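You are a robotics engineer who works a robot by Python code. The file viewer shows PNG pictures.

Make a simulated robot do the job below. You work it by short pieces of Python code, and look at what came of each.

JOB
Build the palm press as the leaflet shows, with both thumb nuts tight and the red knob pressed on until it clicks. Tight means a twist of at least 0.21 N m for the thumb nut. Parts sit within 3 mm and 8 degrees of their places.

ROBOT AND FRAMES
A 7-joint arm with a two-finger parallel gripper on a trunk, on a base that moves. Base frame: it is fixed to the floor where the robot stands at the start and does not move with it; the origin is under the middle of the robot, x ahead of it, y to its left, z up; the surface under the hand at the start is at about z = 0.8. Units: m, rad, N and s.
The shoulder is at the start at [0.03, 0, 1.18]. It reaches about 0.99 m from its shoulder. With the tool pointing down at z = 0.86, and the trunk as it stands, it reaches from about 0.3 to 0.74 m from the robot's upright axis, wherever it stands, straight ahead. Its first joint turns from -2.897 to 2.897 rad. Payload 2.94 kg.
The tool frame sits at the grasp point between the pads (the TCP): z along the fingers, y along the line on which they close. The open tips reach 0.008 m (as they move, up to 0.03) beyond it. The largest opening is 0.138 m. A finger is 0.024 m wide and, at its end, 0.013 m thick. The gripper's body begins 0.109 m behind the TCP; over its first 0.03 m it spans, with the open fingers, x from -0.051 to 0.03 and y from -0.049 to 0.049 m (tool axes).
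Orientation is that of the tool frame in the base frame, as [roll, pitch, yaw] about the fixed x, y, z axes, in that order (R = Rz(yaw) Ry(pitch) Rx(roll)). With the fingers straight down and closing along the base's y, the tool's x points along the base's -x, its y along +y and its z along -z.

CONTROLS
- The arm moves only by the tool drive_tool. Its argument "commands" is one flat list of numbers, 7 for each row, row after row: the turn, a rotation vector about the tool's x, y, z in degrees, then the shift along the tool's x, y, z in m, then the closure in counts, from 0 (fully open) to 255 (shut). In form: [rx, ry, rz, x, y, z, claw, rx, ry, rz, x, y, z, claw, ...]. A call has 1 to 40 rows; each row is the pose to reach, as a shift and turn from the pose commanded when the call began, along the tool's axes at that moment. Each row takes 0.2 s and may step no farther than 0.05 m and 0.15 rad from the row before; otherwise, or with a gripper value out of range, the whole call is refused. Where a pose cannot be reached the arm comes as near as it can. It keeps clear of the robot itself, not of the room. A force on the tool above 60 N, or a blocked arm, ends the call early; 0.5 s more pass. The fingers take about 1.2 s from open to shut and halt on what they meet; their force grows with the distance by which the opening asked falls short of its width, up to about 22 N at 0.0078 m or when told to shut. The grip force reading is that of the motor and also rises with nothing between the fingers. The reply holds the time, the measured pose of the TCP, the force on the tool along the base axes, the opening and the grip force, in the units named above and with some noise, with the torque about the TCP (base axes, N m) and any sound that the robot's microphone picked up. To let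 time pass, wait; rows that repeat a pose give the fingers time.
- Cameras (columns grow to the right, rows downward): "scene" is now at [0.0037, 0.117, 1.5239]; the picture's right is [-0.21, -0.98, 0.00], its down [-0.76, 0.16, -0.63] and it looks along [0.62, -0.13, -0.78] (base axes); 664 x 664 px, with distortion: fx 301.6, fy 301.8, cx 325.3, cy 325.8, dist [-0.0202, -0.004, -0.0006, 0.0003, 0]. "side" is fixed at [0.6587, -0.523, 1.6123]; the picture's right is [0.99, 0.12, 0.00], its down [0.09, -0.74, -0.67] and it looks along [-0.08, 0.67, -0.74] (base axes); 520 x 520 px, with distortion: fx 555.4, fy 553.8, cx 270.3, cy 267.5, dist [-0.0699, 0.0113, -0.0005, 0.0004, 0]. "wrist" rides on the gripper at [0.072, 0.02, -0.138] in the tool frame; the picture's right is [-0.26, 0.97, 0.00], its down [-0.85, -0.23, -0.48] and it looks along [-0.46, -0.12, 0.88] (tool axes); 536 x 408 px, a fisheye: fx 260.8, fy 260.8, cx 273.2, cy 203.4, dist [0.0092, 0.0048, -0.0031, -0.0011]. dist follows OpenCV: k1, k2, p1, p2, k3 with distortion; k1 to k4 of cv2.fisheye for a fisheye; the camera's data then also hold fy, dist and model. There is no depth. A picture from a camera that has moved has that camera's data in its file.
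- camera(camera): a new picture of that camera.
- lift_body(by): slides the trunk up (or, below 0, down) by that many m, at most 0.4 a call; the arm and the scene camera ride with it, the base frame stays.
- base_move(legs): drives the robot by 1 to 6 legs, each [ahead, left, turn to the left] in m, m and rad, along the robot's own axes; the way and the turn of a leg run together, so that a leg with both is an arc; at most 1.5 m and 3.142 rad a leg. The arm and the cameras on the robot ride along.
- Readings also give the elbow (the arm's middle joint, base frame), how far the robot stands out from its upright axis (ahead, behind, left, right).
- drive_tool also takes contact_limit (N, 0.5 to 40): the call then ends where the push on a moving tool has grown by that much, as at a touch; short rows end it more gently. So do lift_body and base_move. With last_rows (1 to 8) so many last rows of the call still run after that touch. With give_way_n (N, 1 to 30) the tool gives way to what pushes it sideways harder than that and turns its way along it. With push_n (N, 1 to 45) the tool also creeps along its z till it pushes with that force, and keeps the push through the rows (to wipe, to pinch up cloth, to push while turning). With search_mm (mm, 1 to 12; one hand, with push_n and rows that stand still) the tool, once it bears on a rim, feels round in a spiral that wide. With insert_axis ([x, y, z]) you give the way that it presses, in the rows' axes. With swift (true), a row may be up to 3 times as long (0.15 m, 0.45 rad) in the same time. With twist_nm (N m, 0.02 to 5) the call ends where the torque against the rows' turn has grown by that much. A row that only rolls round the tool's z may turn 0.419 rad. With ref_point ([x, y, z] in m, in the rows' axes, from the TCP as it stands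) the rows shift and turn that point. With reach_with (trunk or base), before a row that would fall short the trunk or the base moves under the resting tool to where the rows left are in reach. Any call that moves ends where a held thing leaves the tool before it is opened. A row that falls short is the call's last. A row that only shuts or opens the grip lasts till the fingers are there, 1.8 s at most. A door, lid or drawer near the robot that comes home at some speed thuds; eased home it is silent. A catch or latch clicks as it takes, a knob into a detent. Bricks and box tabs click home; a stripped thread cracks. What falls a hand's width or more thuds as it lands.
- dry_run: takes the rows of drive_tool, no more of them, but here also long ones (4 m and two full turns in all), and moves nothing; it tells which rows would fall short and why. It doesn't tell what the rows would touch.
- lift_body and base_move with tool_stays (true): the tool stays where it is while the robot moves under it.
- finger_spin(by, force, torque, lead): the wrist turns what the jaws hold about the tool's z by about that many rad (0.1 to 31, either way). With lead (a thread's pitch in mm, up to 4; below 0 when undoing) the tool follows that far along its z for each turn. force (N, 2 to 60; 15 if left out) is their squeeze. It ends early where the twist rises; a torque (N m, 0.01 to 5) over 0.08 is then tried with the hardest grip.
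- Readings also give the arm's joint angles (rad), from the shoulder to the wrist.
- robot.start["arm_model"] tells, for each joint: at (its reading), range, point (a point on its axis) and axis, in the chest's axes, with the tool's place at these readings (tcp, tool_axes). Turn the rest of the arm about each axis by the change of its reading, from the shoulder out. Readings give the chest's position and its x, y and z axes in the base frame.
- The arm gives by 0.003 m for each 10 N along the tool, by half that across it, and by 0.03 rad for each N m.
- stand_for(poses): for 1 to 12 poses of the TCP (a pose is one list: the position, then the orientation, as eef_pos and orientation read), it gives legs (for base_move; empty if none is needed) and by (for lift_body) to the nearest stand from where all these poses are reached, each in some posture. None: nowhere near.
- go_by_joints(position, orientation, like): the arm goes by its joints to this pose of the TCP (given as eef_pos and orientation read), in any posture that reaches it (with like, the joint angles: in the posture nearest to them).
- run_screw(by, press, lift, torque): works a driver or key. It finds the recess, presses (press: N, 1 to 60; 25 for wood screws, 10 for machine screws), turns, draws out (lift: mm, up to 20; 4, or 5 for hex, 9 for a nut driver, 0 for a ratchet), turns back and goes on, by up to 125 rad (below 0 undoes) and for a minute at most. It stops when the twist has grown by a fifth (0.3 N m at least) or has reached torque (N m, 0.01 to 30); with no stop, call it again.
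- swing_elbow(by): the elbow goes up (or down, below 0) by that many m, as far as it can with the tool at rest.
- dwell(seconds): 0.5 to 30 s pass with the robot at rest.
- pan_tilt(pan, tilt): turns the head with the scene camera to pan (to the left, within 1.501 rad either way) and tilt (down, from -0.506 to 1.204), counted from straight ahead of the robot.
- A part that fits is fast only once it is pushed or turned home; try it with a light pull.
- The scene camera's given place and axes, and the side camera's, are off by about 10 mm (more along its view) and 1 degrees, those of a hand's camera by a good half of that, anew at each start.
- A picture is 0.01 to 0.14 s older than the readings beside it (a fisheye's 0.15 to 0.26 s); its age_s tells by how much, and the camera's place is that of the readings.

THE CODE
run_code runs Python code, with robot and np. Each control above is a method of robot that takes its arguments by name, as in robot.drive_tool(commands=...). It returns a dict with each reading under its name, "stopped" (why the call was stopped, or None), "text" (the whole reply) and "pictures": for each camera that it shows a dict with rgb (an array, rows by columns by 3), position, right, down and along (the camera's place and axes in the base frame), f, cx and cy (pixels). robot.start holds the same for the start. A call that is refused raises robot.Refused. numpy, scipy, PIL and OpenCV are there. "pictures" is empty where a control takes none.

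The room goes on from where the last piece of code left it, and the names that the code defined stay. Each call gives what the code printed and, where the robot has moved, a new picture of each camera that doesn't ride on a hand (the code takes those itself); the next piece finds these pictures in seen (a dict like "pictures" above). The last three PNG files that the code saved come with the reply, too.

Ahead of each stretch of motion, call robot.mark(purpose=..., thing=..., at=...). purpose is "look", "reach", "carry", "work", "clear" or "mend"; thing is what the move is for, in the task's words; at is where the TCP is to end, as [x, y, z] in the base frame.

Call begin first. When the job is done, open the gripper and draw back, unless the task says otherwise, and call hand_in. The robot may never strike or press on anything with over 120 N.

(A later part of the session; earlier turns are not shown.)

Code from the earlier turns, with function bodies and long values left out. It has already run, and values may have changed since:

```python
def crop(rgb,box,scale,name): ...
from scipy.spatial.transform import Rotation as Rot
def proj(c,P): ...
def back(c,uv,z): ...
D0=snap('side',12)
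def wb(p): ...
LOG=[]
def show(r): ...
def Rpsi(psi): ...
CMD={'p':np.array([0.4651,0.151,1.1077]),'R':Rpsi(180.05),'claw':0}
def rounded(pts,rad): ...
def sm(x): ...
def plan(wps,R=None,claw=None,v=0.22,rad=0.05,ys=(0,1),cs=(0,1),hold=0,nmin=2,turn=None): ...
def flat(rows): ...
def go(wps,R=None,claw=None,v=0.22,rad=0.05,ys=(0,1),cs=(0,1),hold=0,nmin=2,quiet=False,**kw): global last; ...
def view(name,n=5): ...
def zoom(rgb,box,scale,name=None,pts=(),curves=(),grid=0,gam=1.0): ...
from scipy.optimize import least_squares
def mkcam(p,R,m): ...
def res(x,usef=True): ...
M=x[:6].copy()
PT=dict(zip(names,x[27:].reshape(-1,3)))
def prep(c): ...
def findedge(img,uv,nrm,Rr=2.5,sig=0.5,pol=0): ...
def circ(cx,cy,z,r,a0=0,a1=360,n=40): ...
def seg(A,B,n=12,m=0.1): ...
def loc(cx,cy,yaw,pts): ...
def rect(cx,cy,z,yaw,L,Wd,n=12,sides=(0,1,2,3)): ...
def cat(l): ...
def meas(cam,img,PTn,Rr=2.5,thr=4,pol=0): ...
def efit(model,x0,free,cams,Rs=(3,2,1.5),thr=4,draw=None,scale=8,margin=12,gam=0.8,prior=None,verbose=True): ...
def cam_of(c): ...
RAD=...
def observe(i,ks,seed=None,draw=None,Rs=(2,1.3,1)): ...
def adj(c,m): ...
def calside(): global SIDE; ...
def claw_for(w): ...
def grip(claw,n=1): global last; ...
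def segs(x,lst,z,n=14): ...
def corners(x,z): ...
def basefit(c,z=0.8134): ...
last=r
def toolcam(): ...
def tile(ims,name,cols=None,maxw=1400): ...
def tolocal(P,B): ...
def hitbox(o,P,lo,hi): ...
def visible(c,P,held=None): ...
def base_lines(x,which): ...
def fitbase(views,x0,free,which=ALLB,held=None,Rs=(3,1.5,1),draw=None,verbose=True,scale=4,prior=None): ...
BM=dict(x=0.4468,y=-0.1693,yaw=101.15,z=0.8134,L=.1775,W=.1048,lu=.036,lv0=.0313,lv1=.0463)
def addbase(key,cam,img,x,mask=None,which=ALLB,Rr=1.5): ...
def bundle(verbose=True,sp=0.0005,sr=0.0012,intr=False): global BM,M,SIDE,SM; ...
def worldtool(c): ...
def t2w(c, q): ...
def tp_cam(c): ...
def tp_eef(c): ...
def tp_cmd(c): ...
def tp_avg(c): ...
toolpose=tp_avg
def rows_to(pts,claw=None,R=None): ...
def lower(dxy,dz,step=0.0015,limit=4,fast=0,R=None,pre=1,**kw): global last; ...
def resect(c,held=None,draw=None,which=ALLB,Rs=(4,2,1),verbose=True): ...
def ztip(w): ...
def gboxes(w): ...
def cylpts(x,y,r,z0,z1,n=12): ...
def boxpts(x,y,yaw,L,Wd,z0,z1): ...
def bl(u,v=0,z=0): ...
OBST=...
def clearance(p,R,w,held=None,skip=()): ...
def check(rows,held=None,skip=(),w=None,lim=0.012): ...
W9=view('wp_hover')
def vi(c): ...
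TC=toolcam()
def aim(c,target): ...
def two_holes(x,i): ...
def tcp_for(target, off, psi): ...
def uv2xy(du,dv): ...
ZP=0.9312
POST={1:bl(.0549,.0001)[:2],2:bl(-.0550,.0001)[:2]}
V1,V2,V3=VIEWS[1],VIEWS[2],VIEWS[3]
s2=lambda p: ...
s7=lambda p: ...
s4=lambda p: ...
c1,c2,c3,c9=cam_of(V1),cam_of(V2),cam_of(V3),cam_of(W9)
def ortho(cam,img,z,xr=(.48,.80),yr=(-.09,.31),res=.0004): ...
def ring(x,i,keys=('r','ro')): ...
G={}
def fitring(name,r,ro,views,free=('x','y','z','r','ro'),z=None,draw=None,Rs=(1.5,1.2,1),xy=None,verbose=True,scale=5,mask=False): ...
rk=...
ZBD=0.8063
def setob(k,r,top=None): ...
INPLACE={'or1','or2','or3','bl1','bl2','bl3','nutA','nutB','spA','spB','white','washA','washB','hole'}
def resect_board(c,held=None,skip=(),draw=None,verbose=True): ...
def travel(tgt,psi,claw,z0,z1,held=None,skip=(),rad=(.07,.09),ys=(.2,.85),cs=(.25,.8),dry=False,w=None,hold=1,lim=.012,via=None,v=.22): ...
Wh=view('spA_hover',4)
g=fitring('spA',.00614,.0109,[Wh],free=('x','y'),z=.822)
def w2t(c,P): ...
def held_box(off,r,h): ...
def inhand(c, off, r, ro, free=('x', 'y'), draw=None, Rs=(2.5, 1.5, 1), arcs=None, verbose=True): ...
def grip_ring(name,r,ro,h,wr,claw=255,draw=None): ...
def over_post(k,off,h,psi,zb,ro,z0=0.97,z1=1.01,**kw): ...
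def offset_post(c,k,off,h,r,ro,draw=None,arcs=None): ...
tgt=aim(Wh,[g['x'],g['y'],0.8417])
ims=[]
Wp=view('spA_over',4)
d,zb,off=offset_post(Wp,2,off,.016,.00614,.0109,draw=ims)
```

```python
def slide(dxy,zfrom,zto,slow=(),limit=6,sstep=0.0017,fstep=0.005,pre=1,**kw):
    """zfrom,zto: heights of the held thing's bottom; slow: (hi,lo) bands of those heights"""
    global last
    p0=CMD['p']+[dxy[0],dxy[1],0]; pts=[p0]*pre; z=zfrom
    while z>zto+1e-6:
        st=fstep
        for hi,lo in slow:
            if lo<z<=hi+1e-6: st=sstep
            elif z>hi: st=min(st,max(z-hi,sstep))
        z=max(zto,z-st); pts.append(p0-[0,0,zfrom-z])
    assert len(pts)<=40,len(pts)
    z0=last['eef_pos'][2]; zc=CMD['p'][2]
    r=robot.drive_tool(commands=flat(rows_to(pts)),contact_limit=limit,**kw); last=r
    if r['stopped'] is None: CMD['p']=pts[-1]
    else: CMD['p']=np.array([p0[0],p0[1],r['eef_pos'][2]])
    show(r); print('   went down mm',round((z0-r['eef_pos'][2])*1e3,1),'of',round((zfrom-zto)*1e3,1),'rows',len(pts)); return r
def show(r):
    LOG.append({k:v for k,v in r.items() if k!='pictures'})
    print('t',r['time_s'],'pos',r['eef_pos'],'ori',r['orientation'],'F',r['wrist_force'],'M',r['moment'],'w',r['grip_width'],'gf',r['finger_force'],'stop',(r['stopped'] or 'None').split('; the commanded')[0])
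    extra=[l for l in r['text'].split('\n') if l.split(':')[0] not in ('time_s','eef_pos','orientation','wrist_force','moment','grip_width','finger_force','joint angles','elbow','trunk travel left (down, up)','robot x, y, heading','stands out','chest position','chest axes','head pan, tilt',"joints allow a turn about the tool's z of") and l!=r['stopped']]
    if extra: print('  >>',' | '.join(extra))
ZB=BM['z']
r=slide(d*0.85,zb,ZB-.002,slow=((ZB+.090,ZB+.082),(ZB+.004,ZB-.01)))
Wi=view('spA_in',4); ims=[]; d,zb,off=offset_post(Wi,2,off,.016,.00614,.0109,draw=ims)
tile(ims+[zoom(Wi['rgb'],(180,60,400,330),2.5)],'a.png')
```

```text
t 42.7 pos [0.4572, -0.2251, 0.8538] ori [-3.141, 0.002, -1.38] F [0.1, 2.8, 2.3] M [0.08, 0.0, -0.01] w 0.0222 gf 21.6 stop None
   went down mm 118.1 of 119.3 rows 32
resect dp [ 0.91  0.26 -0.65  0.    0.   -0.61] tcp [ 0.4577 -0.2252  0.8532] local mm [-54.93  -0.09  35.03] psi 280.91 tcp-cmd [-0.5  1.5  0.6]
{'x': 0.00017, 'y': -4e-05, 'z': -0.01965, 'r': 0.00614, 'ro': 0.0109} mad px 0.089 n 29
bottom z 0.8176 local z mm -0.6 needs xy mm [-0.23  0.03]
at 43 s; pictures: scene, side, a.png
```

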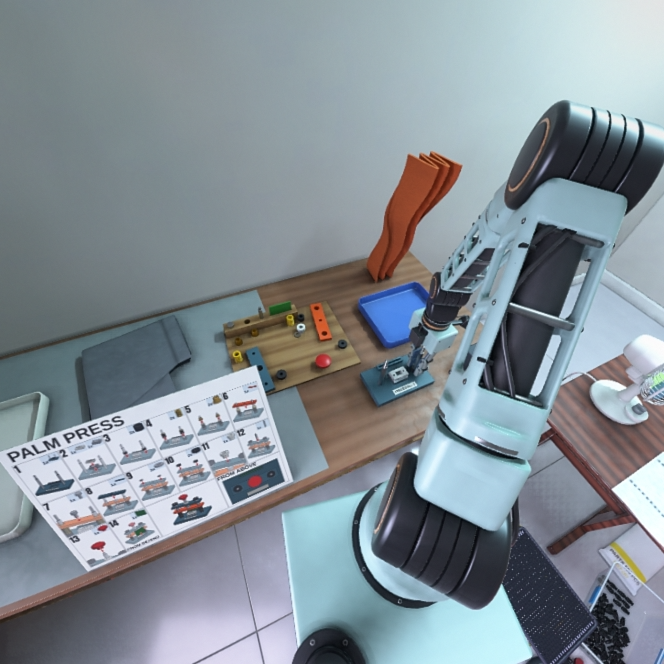

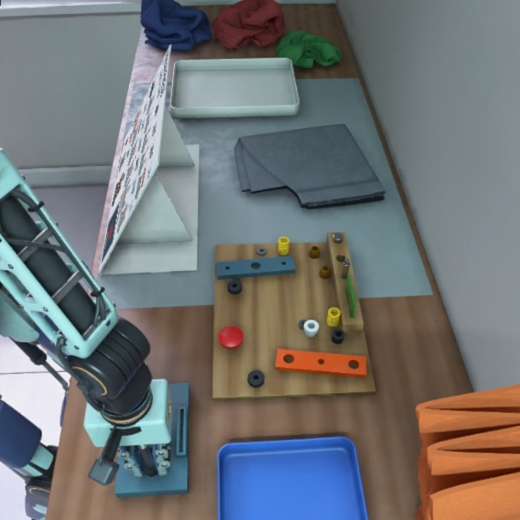

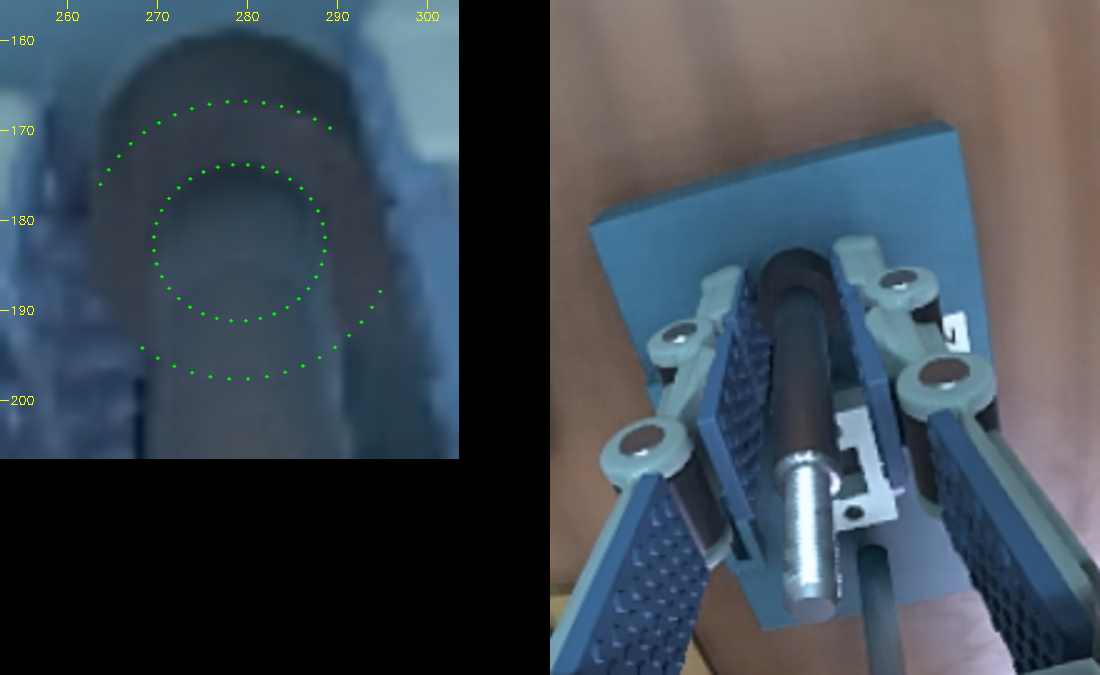

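```python
def dense_rack():
    P=[]
    for z in np.linspace(ZBD,rk['z'],7): P.append(rect(rk['x'],rk['y'],z,rk['yaw'],rk['L'],rk['W'],n=110,sides=(1,3))[0]); P.append(rect(rk['x'],rk['y'],z,rk['yaw'],rk['L'],rk['W'],n=18,sides=(0,2))[0])
    C=loc(rk['x'],rk['y'],rk['yaw'],[(a*rk['L']/2,b*rk['W']/2,0) for a in(-1,1) for b in(-1,1)])
    for z in np.linspace(ZBD,rk['z'],7):
        for i,j in((0,1),(0,2),(1,3),(2,3)): P.append(seg([*C[i,:2],z],[*C[j,:2],z],n=int(np.linalg.norm(C[i]-C[j])/.002),m=0)[0])
    return np.vstack(P[14:])
OBST['rack']=dense_rack()
def best_grasp(name,ztcp,w,psis,offs=(0,-.002,-.003,-.004,.002,.003,.004),top=6,ys=(0,)):
    out=[]
    for psi in psis:
        for o in offs:
          for oy in ys:
            p=tcp_for([*PT[name][:2],ztcp],[o,oy,0],psi); c=clearance(p,Rpsi(psi),w,skip=(name,)); k=min(c,key=c.get); out.append((round(c[k]*1e3-abs(o)*300,1),psi,o,oy,round(c[k]*1e3,1),k))
    out.sort(reverse=True); print(out[:top])
best_grasp('spB',.8425,.029,range(230,265,3))
best_grasp('sprB',.852,.029,range(176,204,3))
best_grasp('sprA',.852,.030,range(180,300,10),offs=(0,))
best_grasp('brB',.8435,.024,range(176,204,3))
best_grasp('brA',.8435,.024,range(176,260,6),offs=(0,))
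```

```text
[(np.float64(3.8), 245, -0.004, 0, np.float64(5.0), 'rack'), (np.float64(3.3), 245, -0.003, 0, np.float64(4.2), 'rack'), (np.float64(2.9), 242, -0.004, 0, np.float64(4.1), 'sprB'), (np.float64(2.8), 248, -0.004, 0, np.float64(4.0), 'rack'), (np.float64(2.7), 245, -0.002, 0, np.float64(3.3), 'rack'), (np.float64(2.3), 248, -0.003, 0, np.float64(3.2), 'rack')]
[(np.float64(0.0), 203, 0, 0, np.float64(0.0), 'spB'), (np.float64(0.0), 200, 0, 0, np.float64(0.0), 'spB'), (np.float64(0.0), 197, 0, 0, np.float64(0.0), 'spB'), (np.float64(0.0), 194, 0, 0, np.float64(0.0), 'spB'), (np.float64(0.0), 191, 0, 0, np.float64(0.0), 'spB'), (np.float64(0.0), 188, 0, 0, np.float64(0.0), 'spB')]
[(np.float64(13.2), 280, 0, 0, np.float64(13.2), 'washA'), (np.float64(13.0), 290, 0, 0, np.float64(13.0), 'washA'), (np.float64(12.1), 270, 0, 0, np.float64(12.1), 'blue'), (np.float64(8.4), 260, 0, 0, np.float64(8.4), 'blue'), (np.float64(4.5), 250, 0, 0, np.float64(4.5), 'blue'), (np.float64(3.3), 240, 0, 0, np.float64(3.3), 'blue')]
[(np.float64(0.0), 203, 0, 0, np.float64(0.0), 'rack'), (np.float64(0.0), 200, 0, 0, np.float64(0.0), 'rack'), (np.float64(0.0), 197, 0, 0, np.float64(0.0), 'rack'), (np.float64(0.0), 194, 0, 0, np.float64(0.0), 'rack'), (np.float64(0.0), 191, 0, 0, np.float64(0.0), 'rack'), (np.float64(0.0), 188, 0, 0, np.float64(0.0), 'rack')]
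[(np.float64(10.5), 188, 0, 0, np.float64(10.5), 'rack'), (np.float64(8.4), 194, 0, 0, np.float64(8.4), 'rack'), (np.float64(7.2), 182, 0, 0, np.float64(7.2), 'rack'), (np.float64(4.9), 200, 0, 0, np.float64(4.9), 'rack'), (np.float64(3.7), 176, 0, 0, np.float64(3.7), 'rack'), (np.float64(1.7), 206, 0, 0, np.float64(1.7), 'rack')]
at 43 s; pictures: none, as the robot has not moved
```

```python
def gboxes(w):
    h=w/2; zt=ztip(w); b=[]
    for s in(1,-1):
        for (xw,y0,y1,z0,z1) in((.0123,h,h+.0135,zt-.015,zt),(.0123,h,h+.017,zt-.027,zt-.015),(.0142,h,h+.023,zt-.063,zt-.027),(.0145,h,h+.027,zt-.087,zt-.063),(.0145,min(h,.03),max(h+.03,.052),-.109,zt-.087)):
            b.append(((-xw,min(s*y0,s*y1),z0),(xw,max(s*y0,s*y1),z1)))
    b.append(((-.051,-.052,-.25),(.032,.052,-.109))); b.append(((.03,-.005,-.175),(.10,.045,-.115)))
    return b
OBST['post1']=np.vstack([cylpts(*POST[1],.006,.82,.904),cylpts(*POST[1],.004,.904,ZP)]); OBST['post2']=np.vstack([cylpts(*POST[2],.006,.82,.904),cylpts(*POST[2],.004,.904,ZP)])
def release(thing,w):
    robot.mark(purpose='clear',thing=thing,at=[float(v) for v in CMD['p']]); return grip(claw_for(w))
def mk(purpose,thing,at): robot.mark(purpose=purpose,thing=thing,at=[float(v) for v in at])
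gp=tcp_for([*PT['spB'][:2],.8425],[-.0035,0,0],245)
release('black spacer',.031)
mk('reach','black spacer',gp)
r=travel([gp[0],gp[1],0.875],245,claw_for(.029),1.04,0.98,rad=(.06,.08),skip=('spB',))
Wh=view('spB_hover',4); resect_board(Wh)
g=fitring('spB',.00614,.0109,[Wh],free=('x','y'),z=PT['spB'][2])
zoom(Wh['rgb'],(160,60,400,290),4,'a.png',gam=.8)
```

```text
t 43.7 pos [0.4572, -0.2252, 0.8538] ori [-3.141, 0.0, -1.38] F [0.4, -0.5, 0.7] M [-0.02, 0.0, -0.02] w 0.0308 gf 0.0 stop None
  >> mean force: [-0.32, 0.08, 0.26]
near: {'post2': (np.float64(9.1), 3.5), 'slot': (np.float64(9.3), 0.0), 'rack': (np.float64(10.1), 19.0)} rows 19
t 48.0 pos [0.718, 0.0472, 0.8762] ori [-3.138, 0.001, -2.005] F [1.0, -0.8, 0.2] M [0.0, -0.03, -0.02] w 0.0302 gf 0.0 stop None
   n 20 meas-cmd mm [-1.2 -0.3  1.2] rot mrad [-0.6 -3.7  2.1]
board resect dp [ 0.1  0.4 -0.2 -0.9 -0.4 -0.4] tcp [0.7174 0.0476 0.8758] tcp-cmd [-1.8  0.1  0.8] {'or2': 0.02, 'spB': 0.06, 'white': 0.11, 'or1': 0.09, 'washA': 0.11, 'bl2': 0.07, 'bl1': 0.01, 'or3': 0.05, 'bl3': 0.05, 'nutA': 0.05, 'washB': 0.13}
spB {'x': 0.72058, 'y': 0.05062, 'z': 0.8221, 'r': 0.00614, 'ro': 0.0109} mad px 0.108 n 71
at 48 s; pictures: scene, side, a.png
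```

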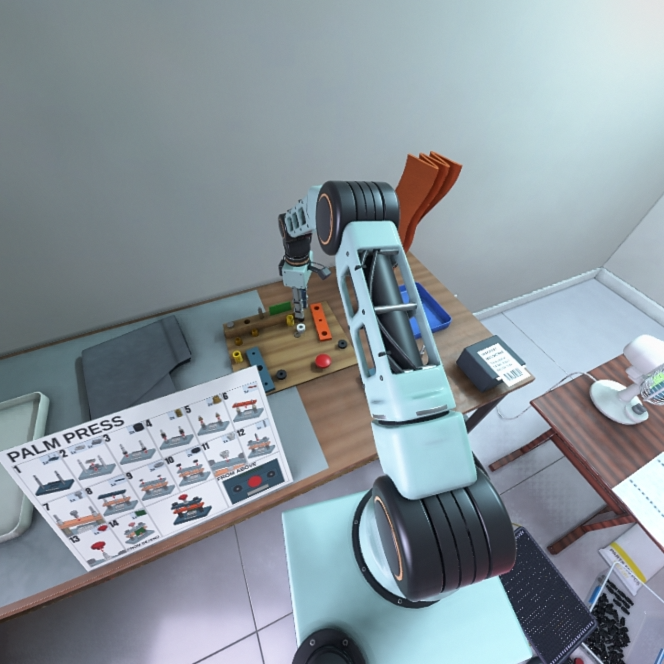

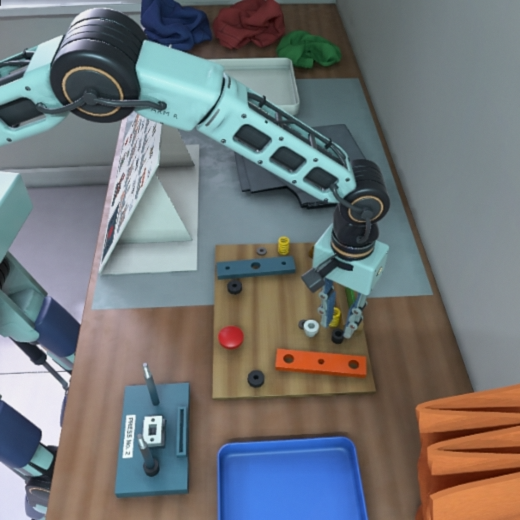

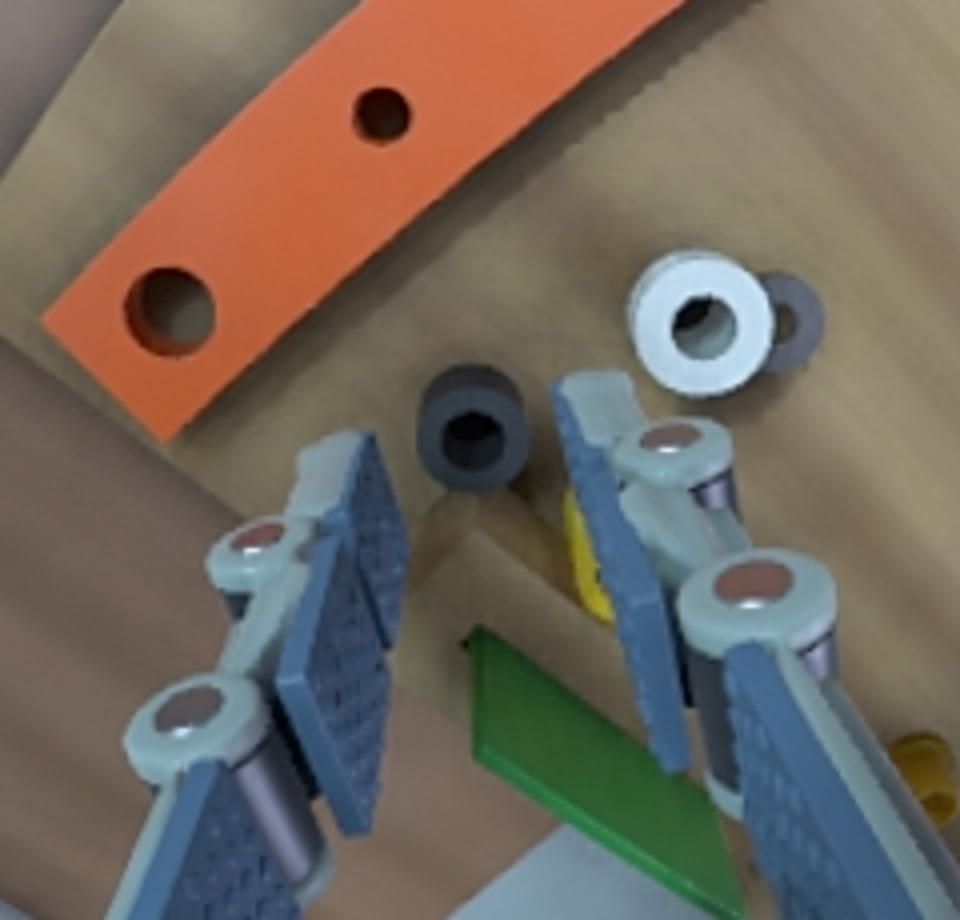

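```python
def aim(c,target,k=0.7):
    return np.array(target)-k*(worldtool(c)[0]-c['cmd']['p'])
r=go([aim(Wh,gp)],v=0.06)
ims=[]
off=grip_ring('spB',.00614,.0109,.0157,(.018,.025),draw=ims)
OBST['sp2']=cylpts(*POST[2],.011,ZB,ZB+.016)
def carry_to(tgt,psi,z0,z1,held,skip=(),first=None,rad=(.08,.03),ys=(.2,.85),lim=.012,hold=1,dry=False,v=.22):
    p=CMD['p']; wps=[]; rr=[]
    if first is not None: p=p+first; wps.append(p); rr.append(0.003)
    wps+=[[p[0],p[1],z0],[tgt[0],tgt[1],z1],list(tgt)]; rr+=list(rad)
    rows=plan(wps,R=psi,rad=rr,ys=ys,v=v)[0]
    if first is not None:   # a row of its own for the small first shift
        rows=[[0,0,0]+list(CMD['R'].T@first)+[float(CMD['claw'])]]+rows
    b=check(rows,held=held,skip=skip,w=last['grip_width'],lim=lim)
    if dry: return b
    assert min([d for d,t in b.values() if t>0.6]+[1])>0.001,'path too close'
    r=robot.drive_tool(commands=flat(rows+[rows[-1]]*hold)); globals()['last']=r
    CMD.update(p=np.array(tgt,float) if r['stopped'] is None else np.array(r['eef_pos']),R=Rpsi(psi)); show(r); return r
mk('carry','black spacer',[*POST[1],0.854])
tgt=tcp_for([*POST[1],ZP+.005+.0157],off,281)-[0,.001,0]
r=carry_to(tgt,281,0.97,1.02,held_box(off,.011,.0157),skip=('post1',),first=np.array([-.002,-.0025,.002]))
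Wp=view('spB_over',4); d,zb,off=offset_post(Wp,1,off,.0157,.00614,.0109,draw=ims)
tile(ims+[zoom(Wp['rgb'],(180,20,400,290),2.5)],'a.png')
```

```text
t 49.2 pos [0.7203, 0.0467, 0.842] ori [-3.138, -0.001, -2.005] F [0.1, 0.5, 0.3] M [0.0, -0.01, -0.01] w 0.0302 gf 0.1 stop None
   n 4 meas-cmd mm [-0.1 -0.7  0. ] rot mrad [-2.4 -2.8  2.1]
t 49.8 pos [0.7203, 0.0466, 0.8421] ori [-3.138, 0.001, -2.005] F [0.2, -1.0, 0.4] M [-0.01, 0.0, 0.04] w 0.0211 gf 21.8 stop None
  >> mean force: [0.15, -0.01, 0.37]
board resect dp [-0.5  0.2 -0.3 -0.3 -0.2 -0.2] tcp [0.7188 0.0467 0.8418] tcp-cmd [-1.6 -0.7 -0.2] {'or2': 0.04, 'or1': 0.11, 'bl2': 0.01, 'or3': 0.08, 'washB': 0.15}
expected in hand [ -4.37  -0.12 -19.69]
{'x': -0.00412, 'y': -0.0001, 'z': -0.01969, 'r': 0.00614, 'ro': 0.0109} mad px 0.086 n 61
near: {'white': (np.float64(7.2), 1.0), 'sprB': (np.float64(6.8), 0.0), 'rack': (np.float64(0.0), 0.0)} rows 16
t 53.4 pos [0.4383, -0.1229, 0.9729] ori [-3.141, 0.0, -1.381] F [-0.2, 0.2, -0.1] M [-0.03, -0.01, 0.0] w 0.0211 gf 21.3 stop None
resect dp [-0.74 -0.32  5.44  0.    0.    0.78] tcp [ 0.4368 -0.1233  0.9772] local mm [ 49.08   0.99 159.04] psi 280.95 tcp-cmd [-0.6 -0.9  5.7]
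{'x': -0.00411, 'y': -6e-05, 'z': -0.01969, 'r': 0.00614, 'ro': 0.0109} mad px 0.174 n 63
bottom z 0.9419 local z mm 123.7 needs xy mm [0.59 1.86]
at 53 s; pictures: scene, side, a.png
```

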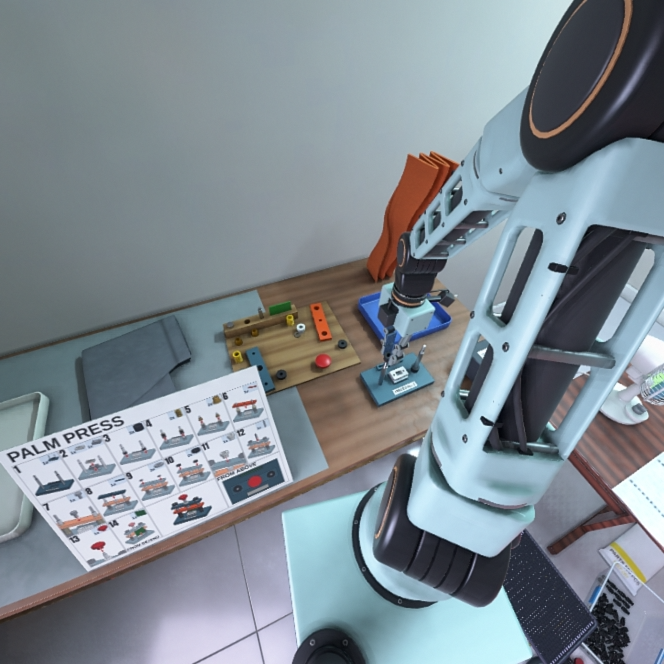

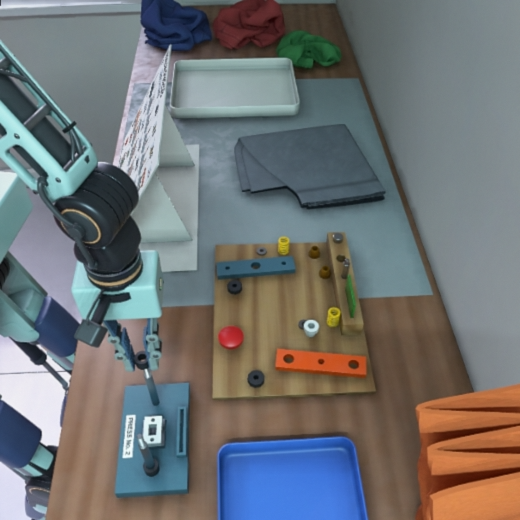

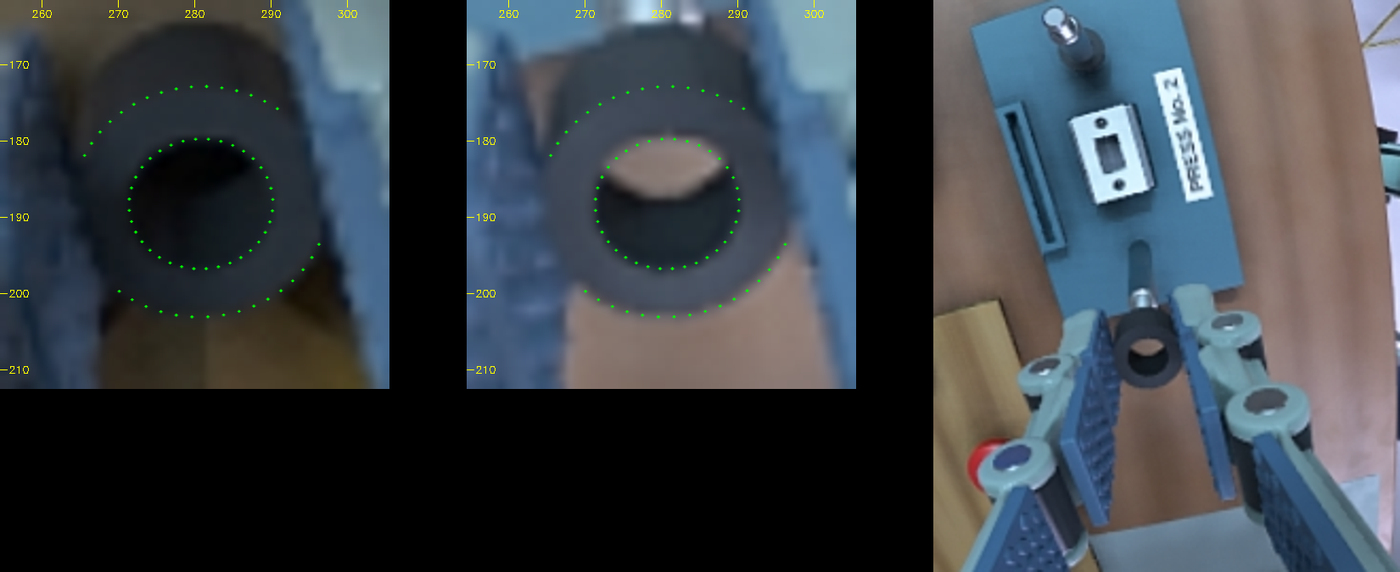

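```python
def settle():
    global last
    r=robot.dwell(seconds=0.5); last=r; show(r); return r
print(Wp['age_s'])
settle()
Wp=view('spB_over2',4); ims=[]; d,zb,off=offset_post(Wp,1,off,.0157,.00614,.0109)
x=fitbase([Wp],BM,['x','y','z','yaw'],held=held_box(off,.011,.016),draw='a.png',Rs=(1.5,1))
```

```text
0.184
t 53.9 pos [0.4377, -0.1228, 0.9725] ori [-3.141, 0.0, -1.381] F [-0.5, 0.7, -0.2] M [0.0, -0.01, 0.0] w 0.0211 gf 22.5 stop None
  >> mean force: [-0.14, -0.02, -0.38]
resect dp [ 0.22 -0.81 -0.09  0.    0.   -1.36] tcp [ 0.4371 -0.1235  0.9725] local mm [ 48.84   0.7  154.34] psi 280.84 tcp-cmd [-0.3 -1.   1. ]
{'x': -0.00419, 'y': -4e-05, 'z': -0.01969, 'r': 0.00614, 'ro': 0.0109} mad px 0.172 n 62
bottom z 0.9372 local z mm 119.0 needs xy mm [0.22 1.94]
{'x': 0.44715, 'y': -0.17129, 'z': 0.8182, 'yaw': 101.02, 'L': 0.17511, 'W': 0.10283, 'lu': 0.03529, 'lv0': 0.03064, 'lv1': 0.04501} mad px 0.115 n 128
at 54 s; pictures: scene, side, a.png
```

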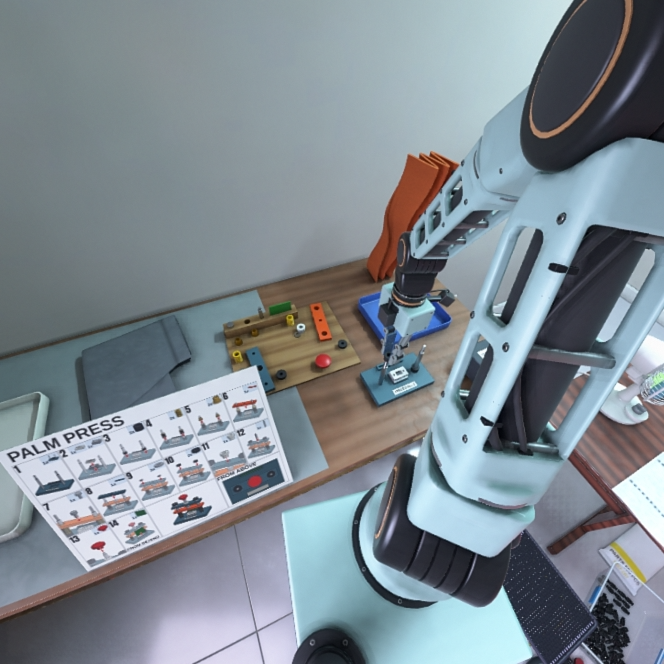

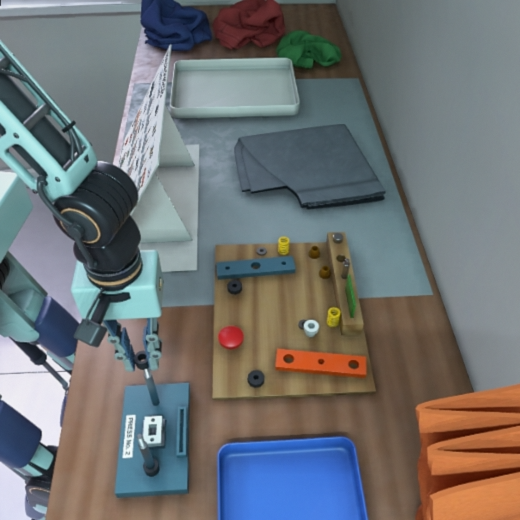

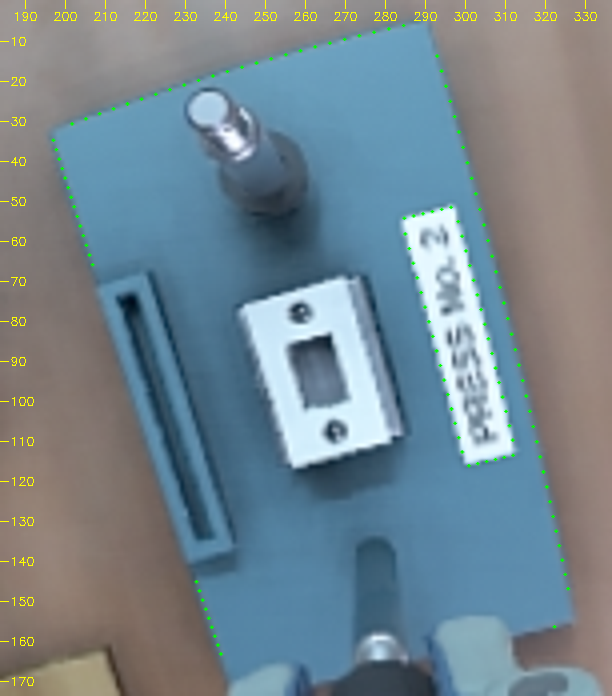

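```python
r=slide(d*0.7,zb,ZB-.0015,slow=((ZB+.090,ZB+.082),(ZB+.004,ZB-.01)))
Wi=view('spB_in',4); ims=[]; d,zb,off=offset_post(Wi,1,off,.0157,.00614,.0109,draw=ims)
zoom(Wi['rgb'],(160,20,400,290),3,'a.png')
OBST['sp1']=cylpts(*POST[1],.011,ZB,ZB+.016)
best_grasp('sprB',.852,.029,range(180,200,3),offs=(-.002,-.003,-.004,-.005))
best_grasp('brB',.8435,.024,range(180,200,3),offs=(-.002,-.003,-.004,-.005))
```

```text
t 61.0 pos [0.4389, -0.1212, 0.8549] ori [-3.141, 0.0, -1.381] F [0.2, -0.4, 0.3] M [-0.02, -0.01, -0.01] w 0.0209 gf 21.9 stop stopped in row 32: the force on the tool changed by as much as was asked
   went down mm 117.6 of 120.5 rows 32
resect dp [-0.25  0.38 -0.25  0.    0.   -2.02] tcp [ 0.4374 -0.1212  0.854 ] local mm [50.99  0.04 35.76] psi 280.77 tcp-cmd [-0.2 -0.2 -0.9]
{'x': -0.00411, 'y': 0.00017, 'z': -0.01969, 'r': 0.00614, 'ro': 0.0109} mad px 0.1 n 35
bottom z 0.8186 local z mm 0.4 needs xy mm [-0.24 -0.22]
[(np.float64(2.3), 189, -0.005, 0, np.float64(3.8), 'rack'), (np.float64(1.6), 189, -0.004, 0, np.float64(2.8), 'rack'), (np.float64(1.1), 192, -0.005, 0, np.float64(2.6), 'rack'), (np.float64(0.9), 189, -0.003, 0, np.float64(1.8), 'rack'), (np.float64(0.6), 186, -0.005, 0, np.float64(2.1), 'rack'), (np.float64(0.4), 192, -0.004, 0, np.float64(1.6), 'rack')]
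[(np.float64(1.7), 189, -0.005, 0, np.float64(3.2), 'rack'), (np.float64(1.2), 189, -0.004, 0, np.float64(2.4), 'rack'), (np.float64(1.0), 189, -0.002, 0, np.float64(1.6), 'rack'), (np.float64(1.0), 189, -0.003, 0, np.float64(1.9), 'rack'), (np.float64(0.8), 192, -0.005, 0, np.float64(2.3), 'rack'), (np.float64(0.7), 192, -0.004, 0, np.float64(1.9), 'rack')]
at 61 s; pictures: scene, side, a.png
```

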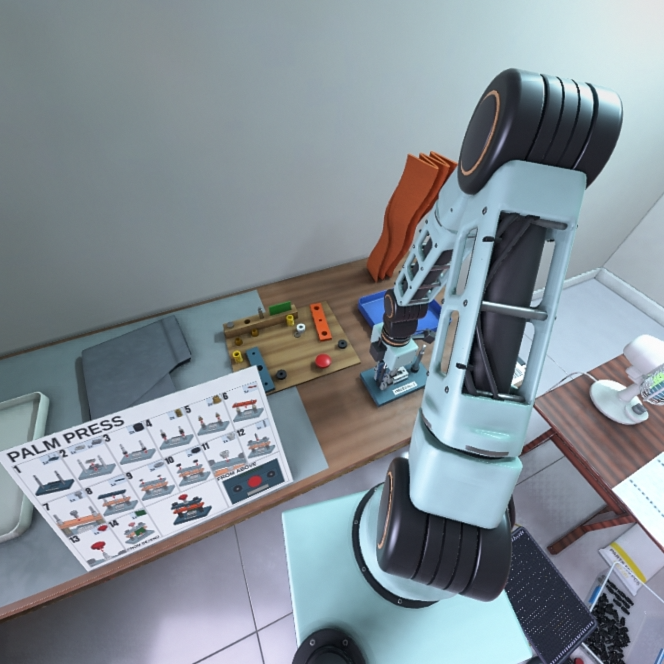

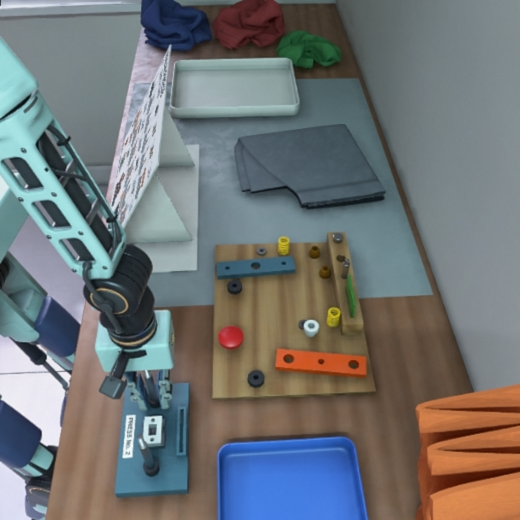

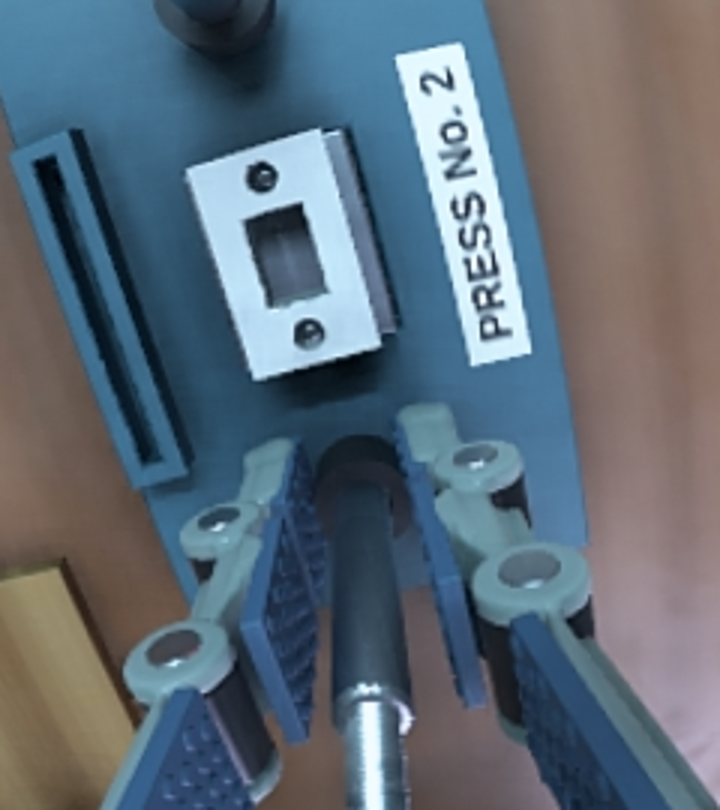

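```python
CMD['p'][2]=0.8538
release('black spacer',.031)
gp=np.array([PT['sprA'][0]+.0007,PT['sprA'][1]+.0005,.8512])
mk('reach','yellow spring',gp)
r=travel(gp,281,claw_for(.034),1.04,0.99,rad=(.06,.085),skip=('sp1',))
Wh=view('sprA_pre',3); resect_board(Wh)
g=fitring('sprA',.0069,.0109,[Wh],free=('x','y'),z=.836,Rs=(2.5,1.5,1))
print('in tool',np.round(w2t(Wh,[g['x'],g['y'],g['z']])*1e3,1))
zoom(Wh['rgb'],(160,60,400,290),3,'a.png',gam=.8)
```

```text
t 61.6 pos [0.4393, -0.1213, 0.8548] ori [-3.141, 0.0, -1.381] F [0.1, -0.1, 0.5] M [0.0, -0.04, 0.0] w 0.0308 gf 0.1 stop None
  >> mean force: [-0.18, -0.15, -0.07]
near: {'post1': (np.float64(9.2), 0.0), 'slot': (np.float64(8.4), 0.0), 'sprA': (np.float64(5.3), 20.25)} rows 21
t 66.2 pos [0.6059, 0.2537, 0.8522] ori [-3.141, 0.001, -1.383] F [0.3, -0.5, 0.8] M [0.0, 0.0, 0.01] w 0.0335 gf 0.1 stop None
   n 22 meas-cmd mm [ 0.7 -1.3  1. ] rot mrad [ 1.1 -0.4 -4.2]
board resect dp [-0.3  0.6 -1.2  0.3 -0.6 -0.9] tcp [0.6055 0.255  0.8511] tcp-cmd [ 0.2 -0.  -0.1] {'bl2': 0.05, 'bl1': 0.09, 'hole': 0.08, 'bl3': 0.11}
sprA {'x': 0.60452, 'y': 0.25395, 'z': 0.836, 'r': 0.0069, 'ro': 0.0109} mad px 0.176 n 69
in tool [  0.8  -1.1 -15.1]
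at 66 s; pictures: scene, side, a.png
```

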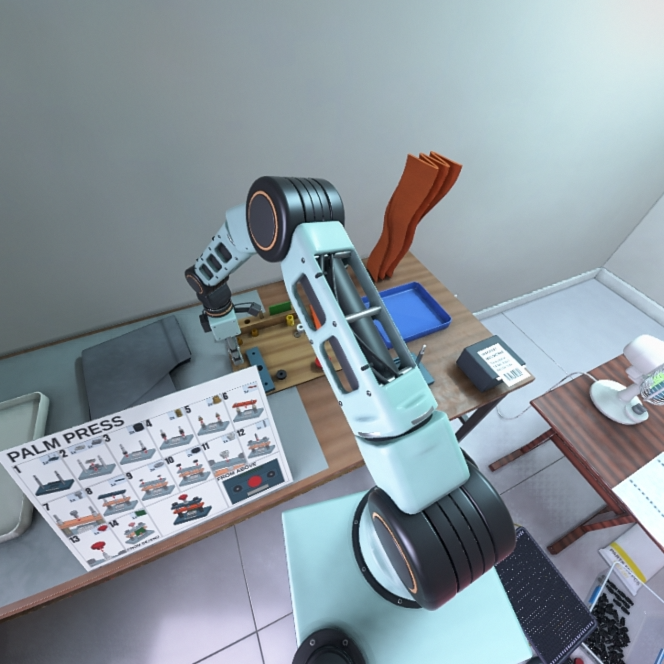

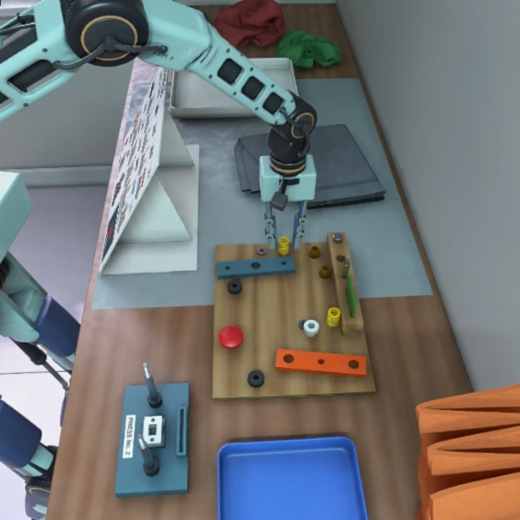

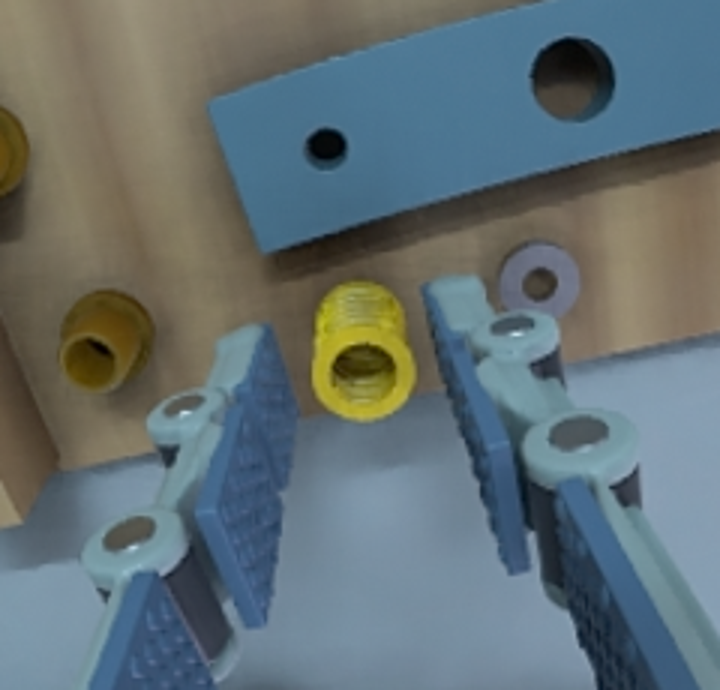

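```python
g=fitring('sprA',.0069,.0109,[Wh,W9,V2,'side'],Rs=(1.5,1)); PT['sprA']=np.array([g['x'],g['y'],g['z']])
gb=fitring('brA',.006,.0082,[Wh,W9,'side'],Rs=(2.5,1.5,1)); PT['brA']=np.array([gb['x'],gb['y'],gb['z']])
HS=g['z']-ZBD; print('spring h',HS)
ims=[]
off=grip_ring('sprA',g['r'],g['ro'],HS,(.018,.025),draw=ims)
mk('carry','yellow spring',[*POST[2],0.88])
tgt=tcp_for([*POST[2],ZP+.005+HS],off,281)-[0,.0007,0]
r=carry_to(tgt,281,0.99,1.035,held_box(off,.011,HS),skip=('post2',),hold=2,rad=(.1,.03))
Wp=view('sprA_over',4); d,zb,off=offset_post(Wp,2,off,HS,g['r'],g['ro'],draw=ims)
tile(ims+[zoom(Wp['rgb'],(180,60,400,330),2)],'a.png')
```

```text
sprA {'x': 0.60449, 'y': 0.25412, 'z': 0.83598, 'r': 0.00702, 'ro': 0.01083} mad px 0.142 n 272
brA {'x': 0.66731, 'y': 0.25154, 'z': 0.82439, 'r': 0.0063, 'ro': 0.0063} mad px 0.141 n 216
spring h 0.029678286908799256
t 67.0 pos [0.6059, 0.2532, 0.8522] ori [-3.141, -0.001, -1.383] F [-0.6, -0.8, -0.9] M [0.0, 0.01, -0.02] w 0.0216 gf 21.5 stop None
  >> mean force: [0.17, -0.03, 0.0]
board resect dp [-0.5  0.3 -0.6  0.3 -1.1 -0.8] tcp [0.6052 0.2541 0.8516] tcp-cmd [ 0.  -0.8  0.4] {'bl2': 0.04, 'bl1': 0.18, 'hole': 0.12, 'bl3': 0.2}
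expected in hand [ -0.1   -0.76 -15.64]
{'x': -0.0003, 'y': -0.0, 'z': -0.01564, 'r': 0.00702, 'ro': 0.01083} mad px 0.157 n 66
near: {} rows 20
t 71.6 pos [0.4581, -0.2264, 0.9803] ori [-3.139, 0.001, -1.382] F [0.8, -0.2, 0.1] M [-0.01, -0.03, 0.01] w 0.0216 gf 22.1 stop None
  >> mean force: [0.46, 0.12, -0.67]
resect dp [ 0.07 -0.   -1.21  0.    0.    0.17] tcp [ 0.4577 -0.2258  0.9779] local mm [-55.51   0.03 159.73] psi 280.83 tcp-cmd [ 0.1  0.5 -3.6]
{'x': -0.00043, 'y': 4e-05, 'z': -0.01564, 'r': 0.00702, 'ro': 0.01083} mad px 0.269 n 61
bottom z 0.9326 local z mm 114.4 needs xy mm [-0.18  0.04]
at 72 s; pictures: scene, side, a.png
```

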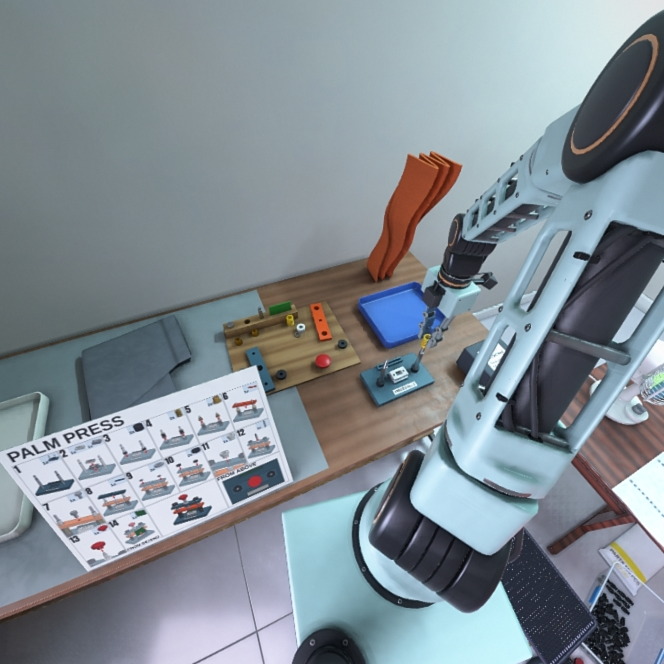

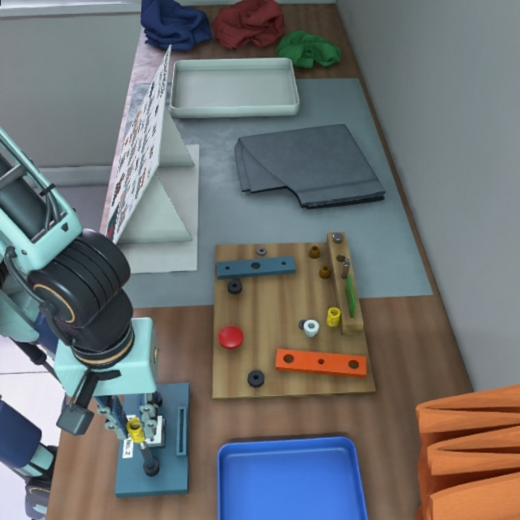

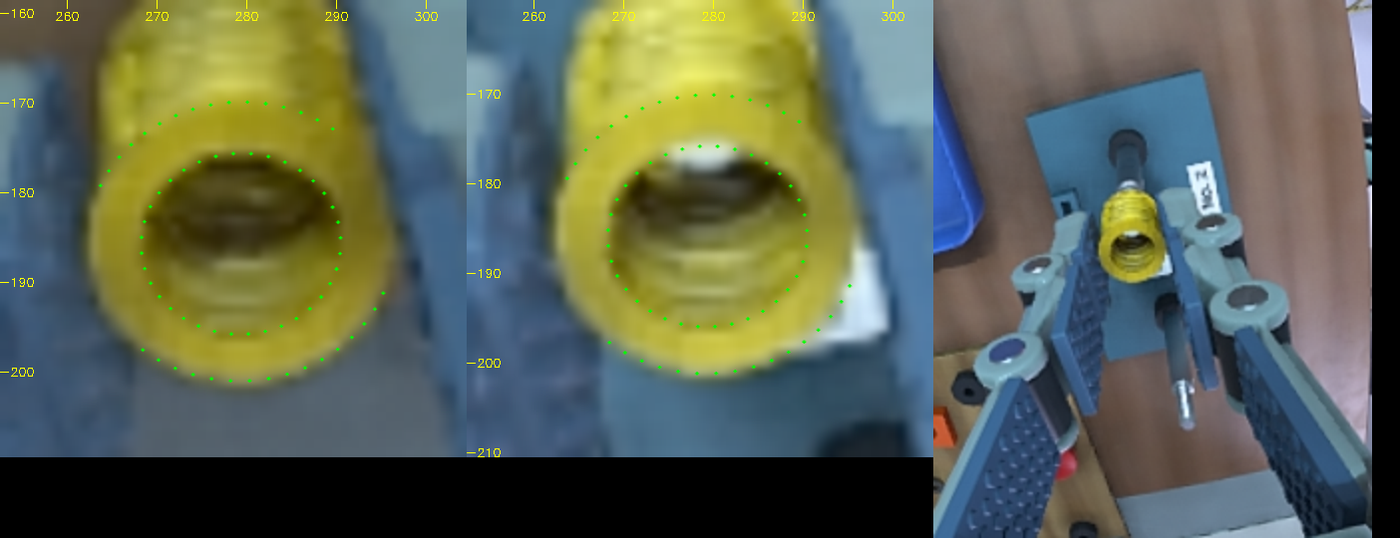

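```python
def plan(wps,R=None,claw=None,v=0.22,rad=0.05,ys=(0,1),cs=(0,1),hold=0,nmin=2,turn=None):
    p0,R0,c0=CMD['p'],CMD['R'],CMD['claw']
    if R is None: R=R0
    if np.isscalar(R): R=Rpsi(R)
    if claw is None: claw=c0
    P=rounded([p0]+list(wps),rad); L=np.r_[0,np.cumsum(np.linalg.norm(np.diff(P,axis=0),axis=1))]
    rv=Rot.from_matrix(R0.T@R).as_rotvec()
    for n in range(nmin,41):
        t=np.arange(n+1)/n; k=np.arange(n)+.5
        sp=np.minimum(1,np.minimum(k/2.5,((n-k)/5.0)**1.25)); s=np.r_[0,np.cumsum(sp)]/sp.sum()
        Q=np.c_[[np.interp(s*L[-1],L,P[:,k]) for k in range(3)]].T
        u=np.clip((t-ys[0])/(ys[1]-ys[0]),0,1); f=0.6*u+0.4*sm(u)
        if np.linalg.norm(np.diff(Q,axis=0),axis=1).max()<=min(v*0.2,0.049) and np.diff(f).max()*np.linalg.norm(rv)<=0.147: break
    rows=[]
    for i in range(1,n+1):
        cl=c0+(claw-c0)*np.clip((t[i]-cs[0])/(cs[1]-cs[0]),0,1)
        rows.append(list(np.degrees(rv*f[i]))+list(R0.T@(Q[i]-p0))+[float(round(cl))])
    rows+= [rows[-1]]*hold
    return rows,Q[-1],R,claw
zf=CMD['p'][2]+off[2]-HS
r=slide(d,zf,ZB+.0157-.0015,slow=((ZB+.090,ZB+.083),(ZB+.020,ZB)),pre=0,limit=5)
Wi=view('sprA_in',4); ims=[]; d,zb,off=offset_post(Wi,2,off,HS,g['r'],g['ro'],draw=ims)
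zoom(Wi['rgb'],(170,60,400,300),3,'a.png')
```

```text
t 78.0 pos [0.458, -0.227, 0.8794] ori [-3.14, 0.001, -1.382] F [0.0, 0.0, 0.2] M [0.02, 0.01, -0.01] w 0.0216 gf 22.0 stop stopped in row 28: the force on the tool changed by as much as was asked
   went down mm 100.9 of 103.8 rows 28
resect dp [-0.48  0.07 -0.89  0.    0.    1.61] tcp [ 0.4572 -0.2257  0.8785] local mm [-55.27   0.57  60.28] psi 280.86 tcp-cmd [-0.3  0.6 -0.9]
{'x': -0.0003, 'y': -7e-05, 'z': -0.01564, 'r': 0.00702, 'ro': 0.01083} mad px 0.163 n 46
bottom z 0.8332 local z mm 15.0 needs xy mm [0.49 0.04]
at 78 s; pictures: scene, side, a.png
```

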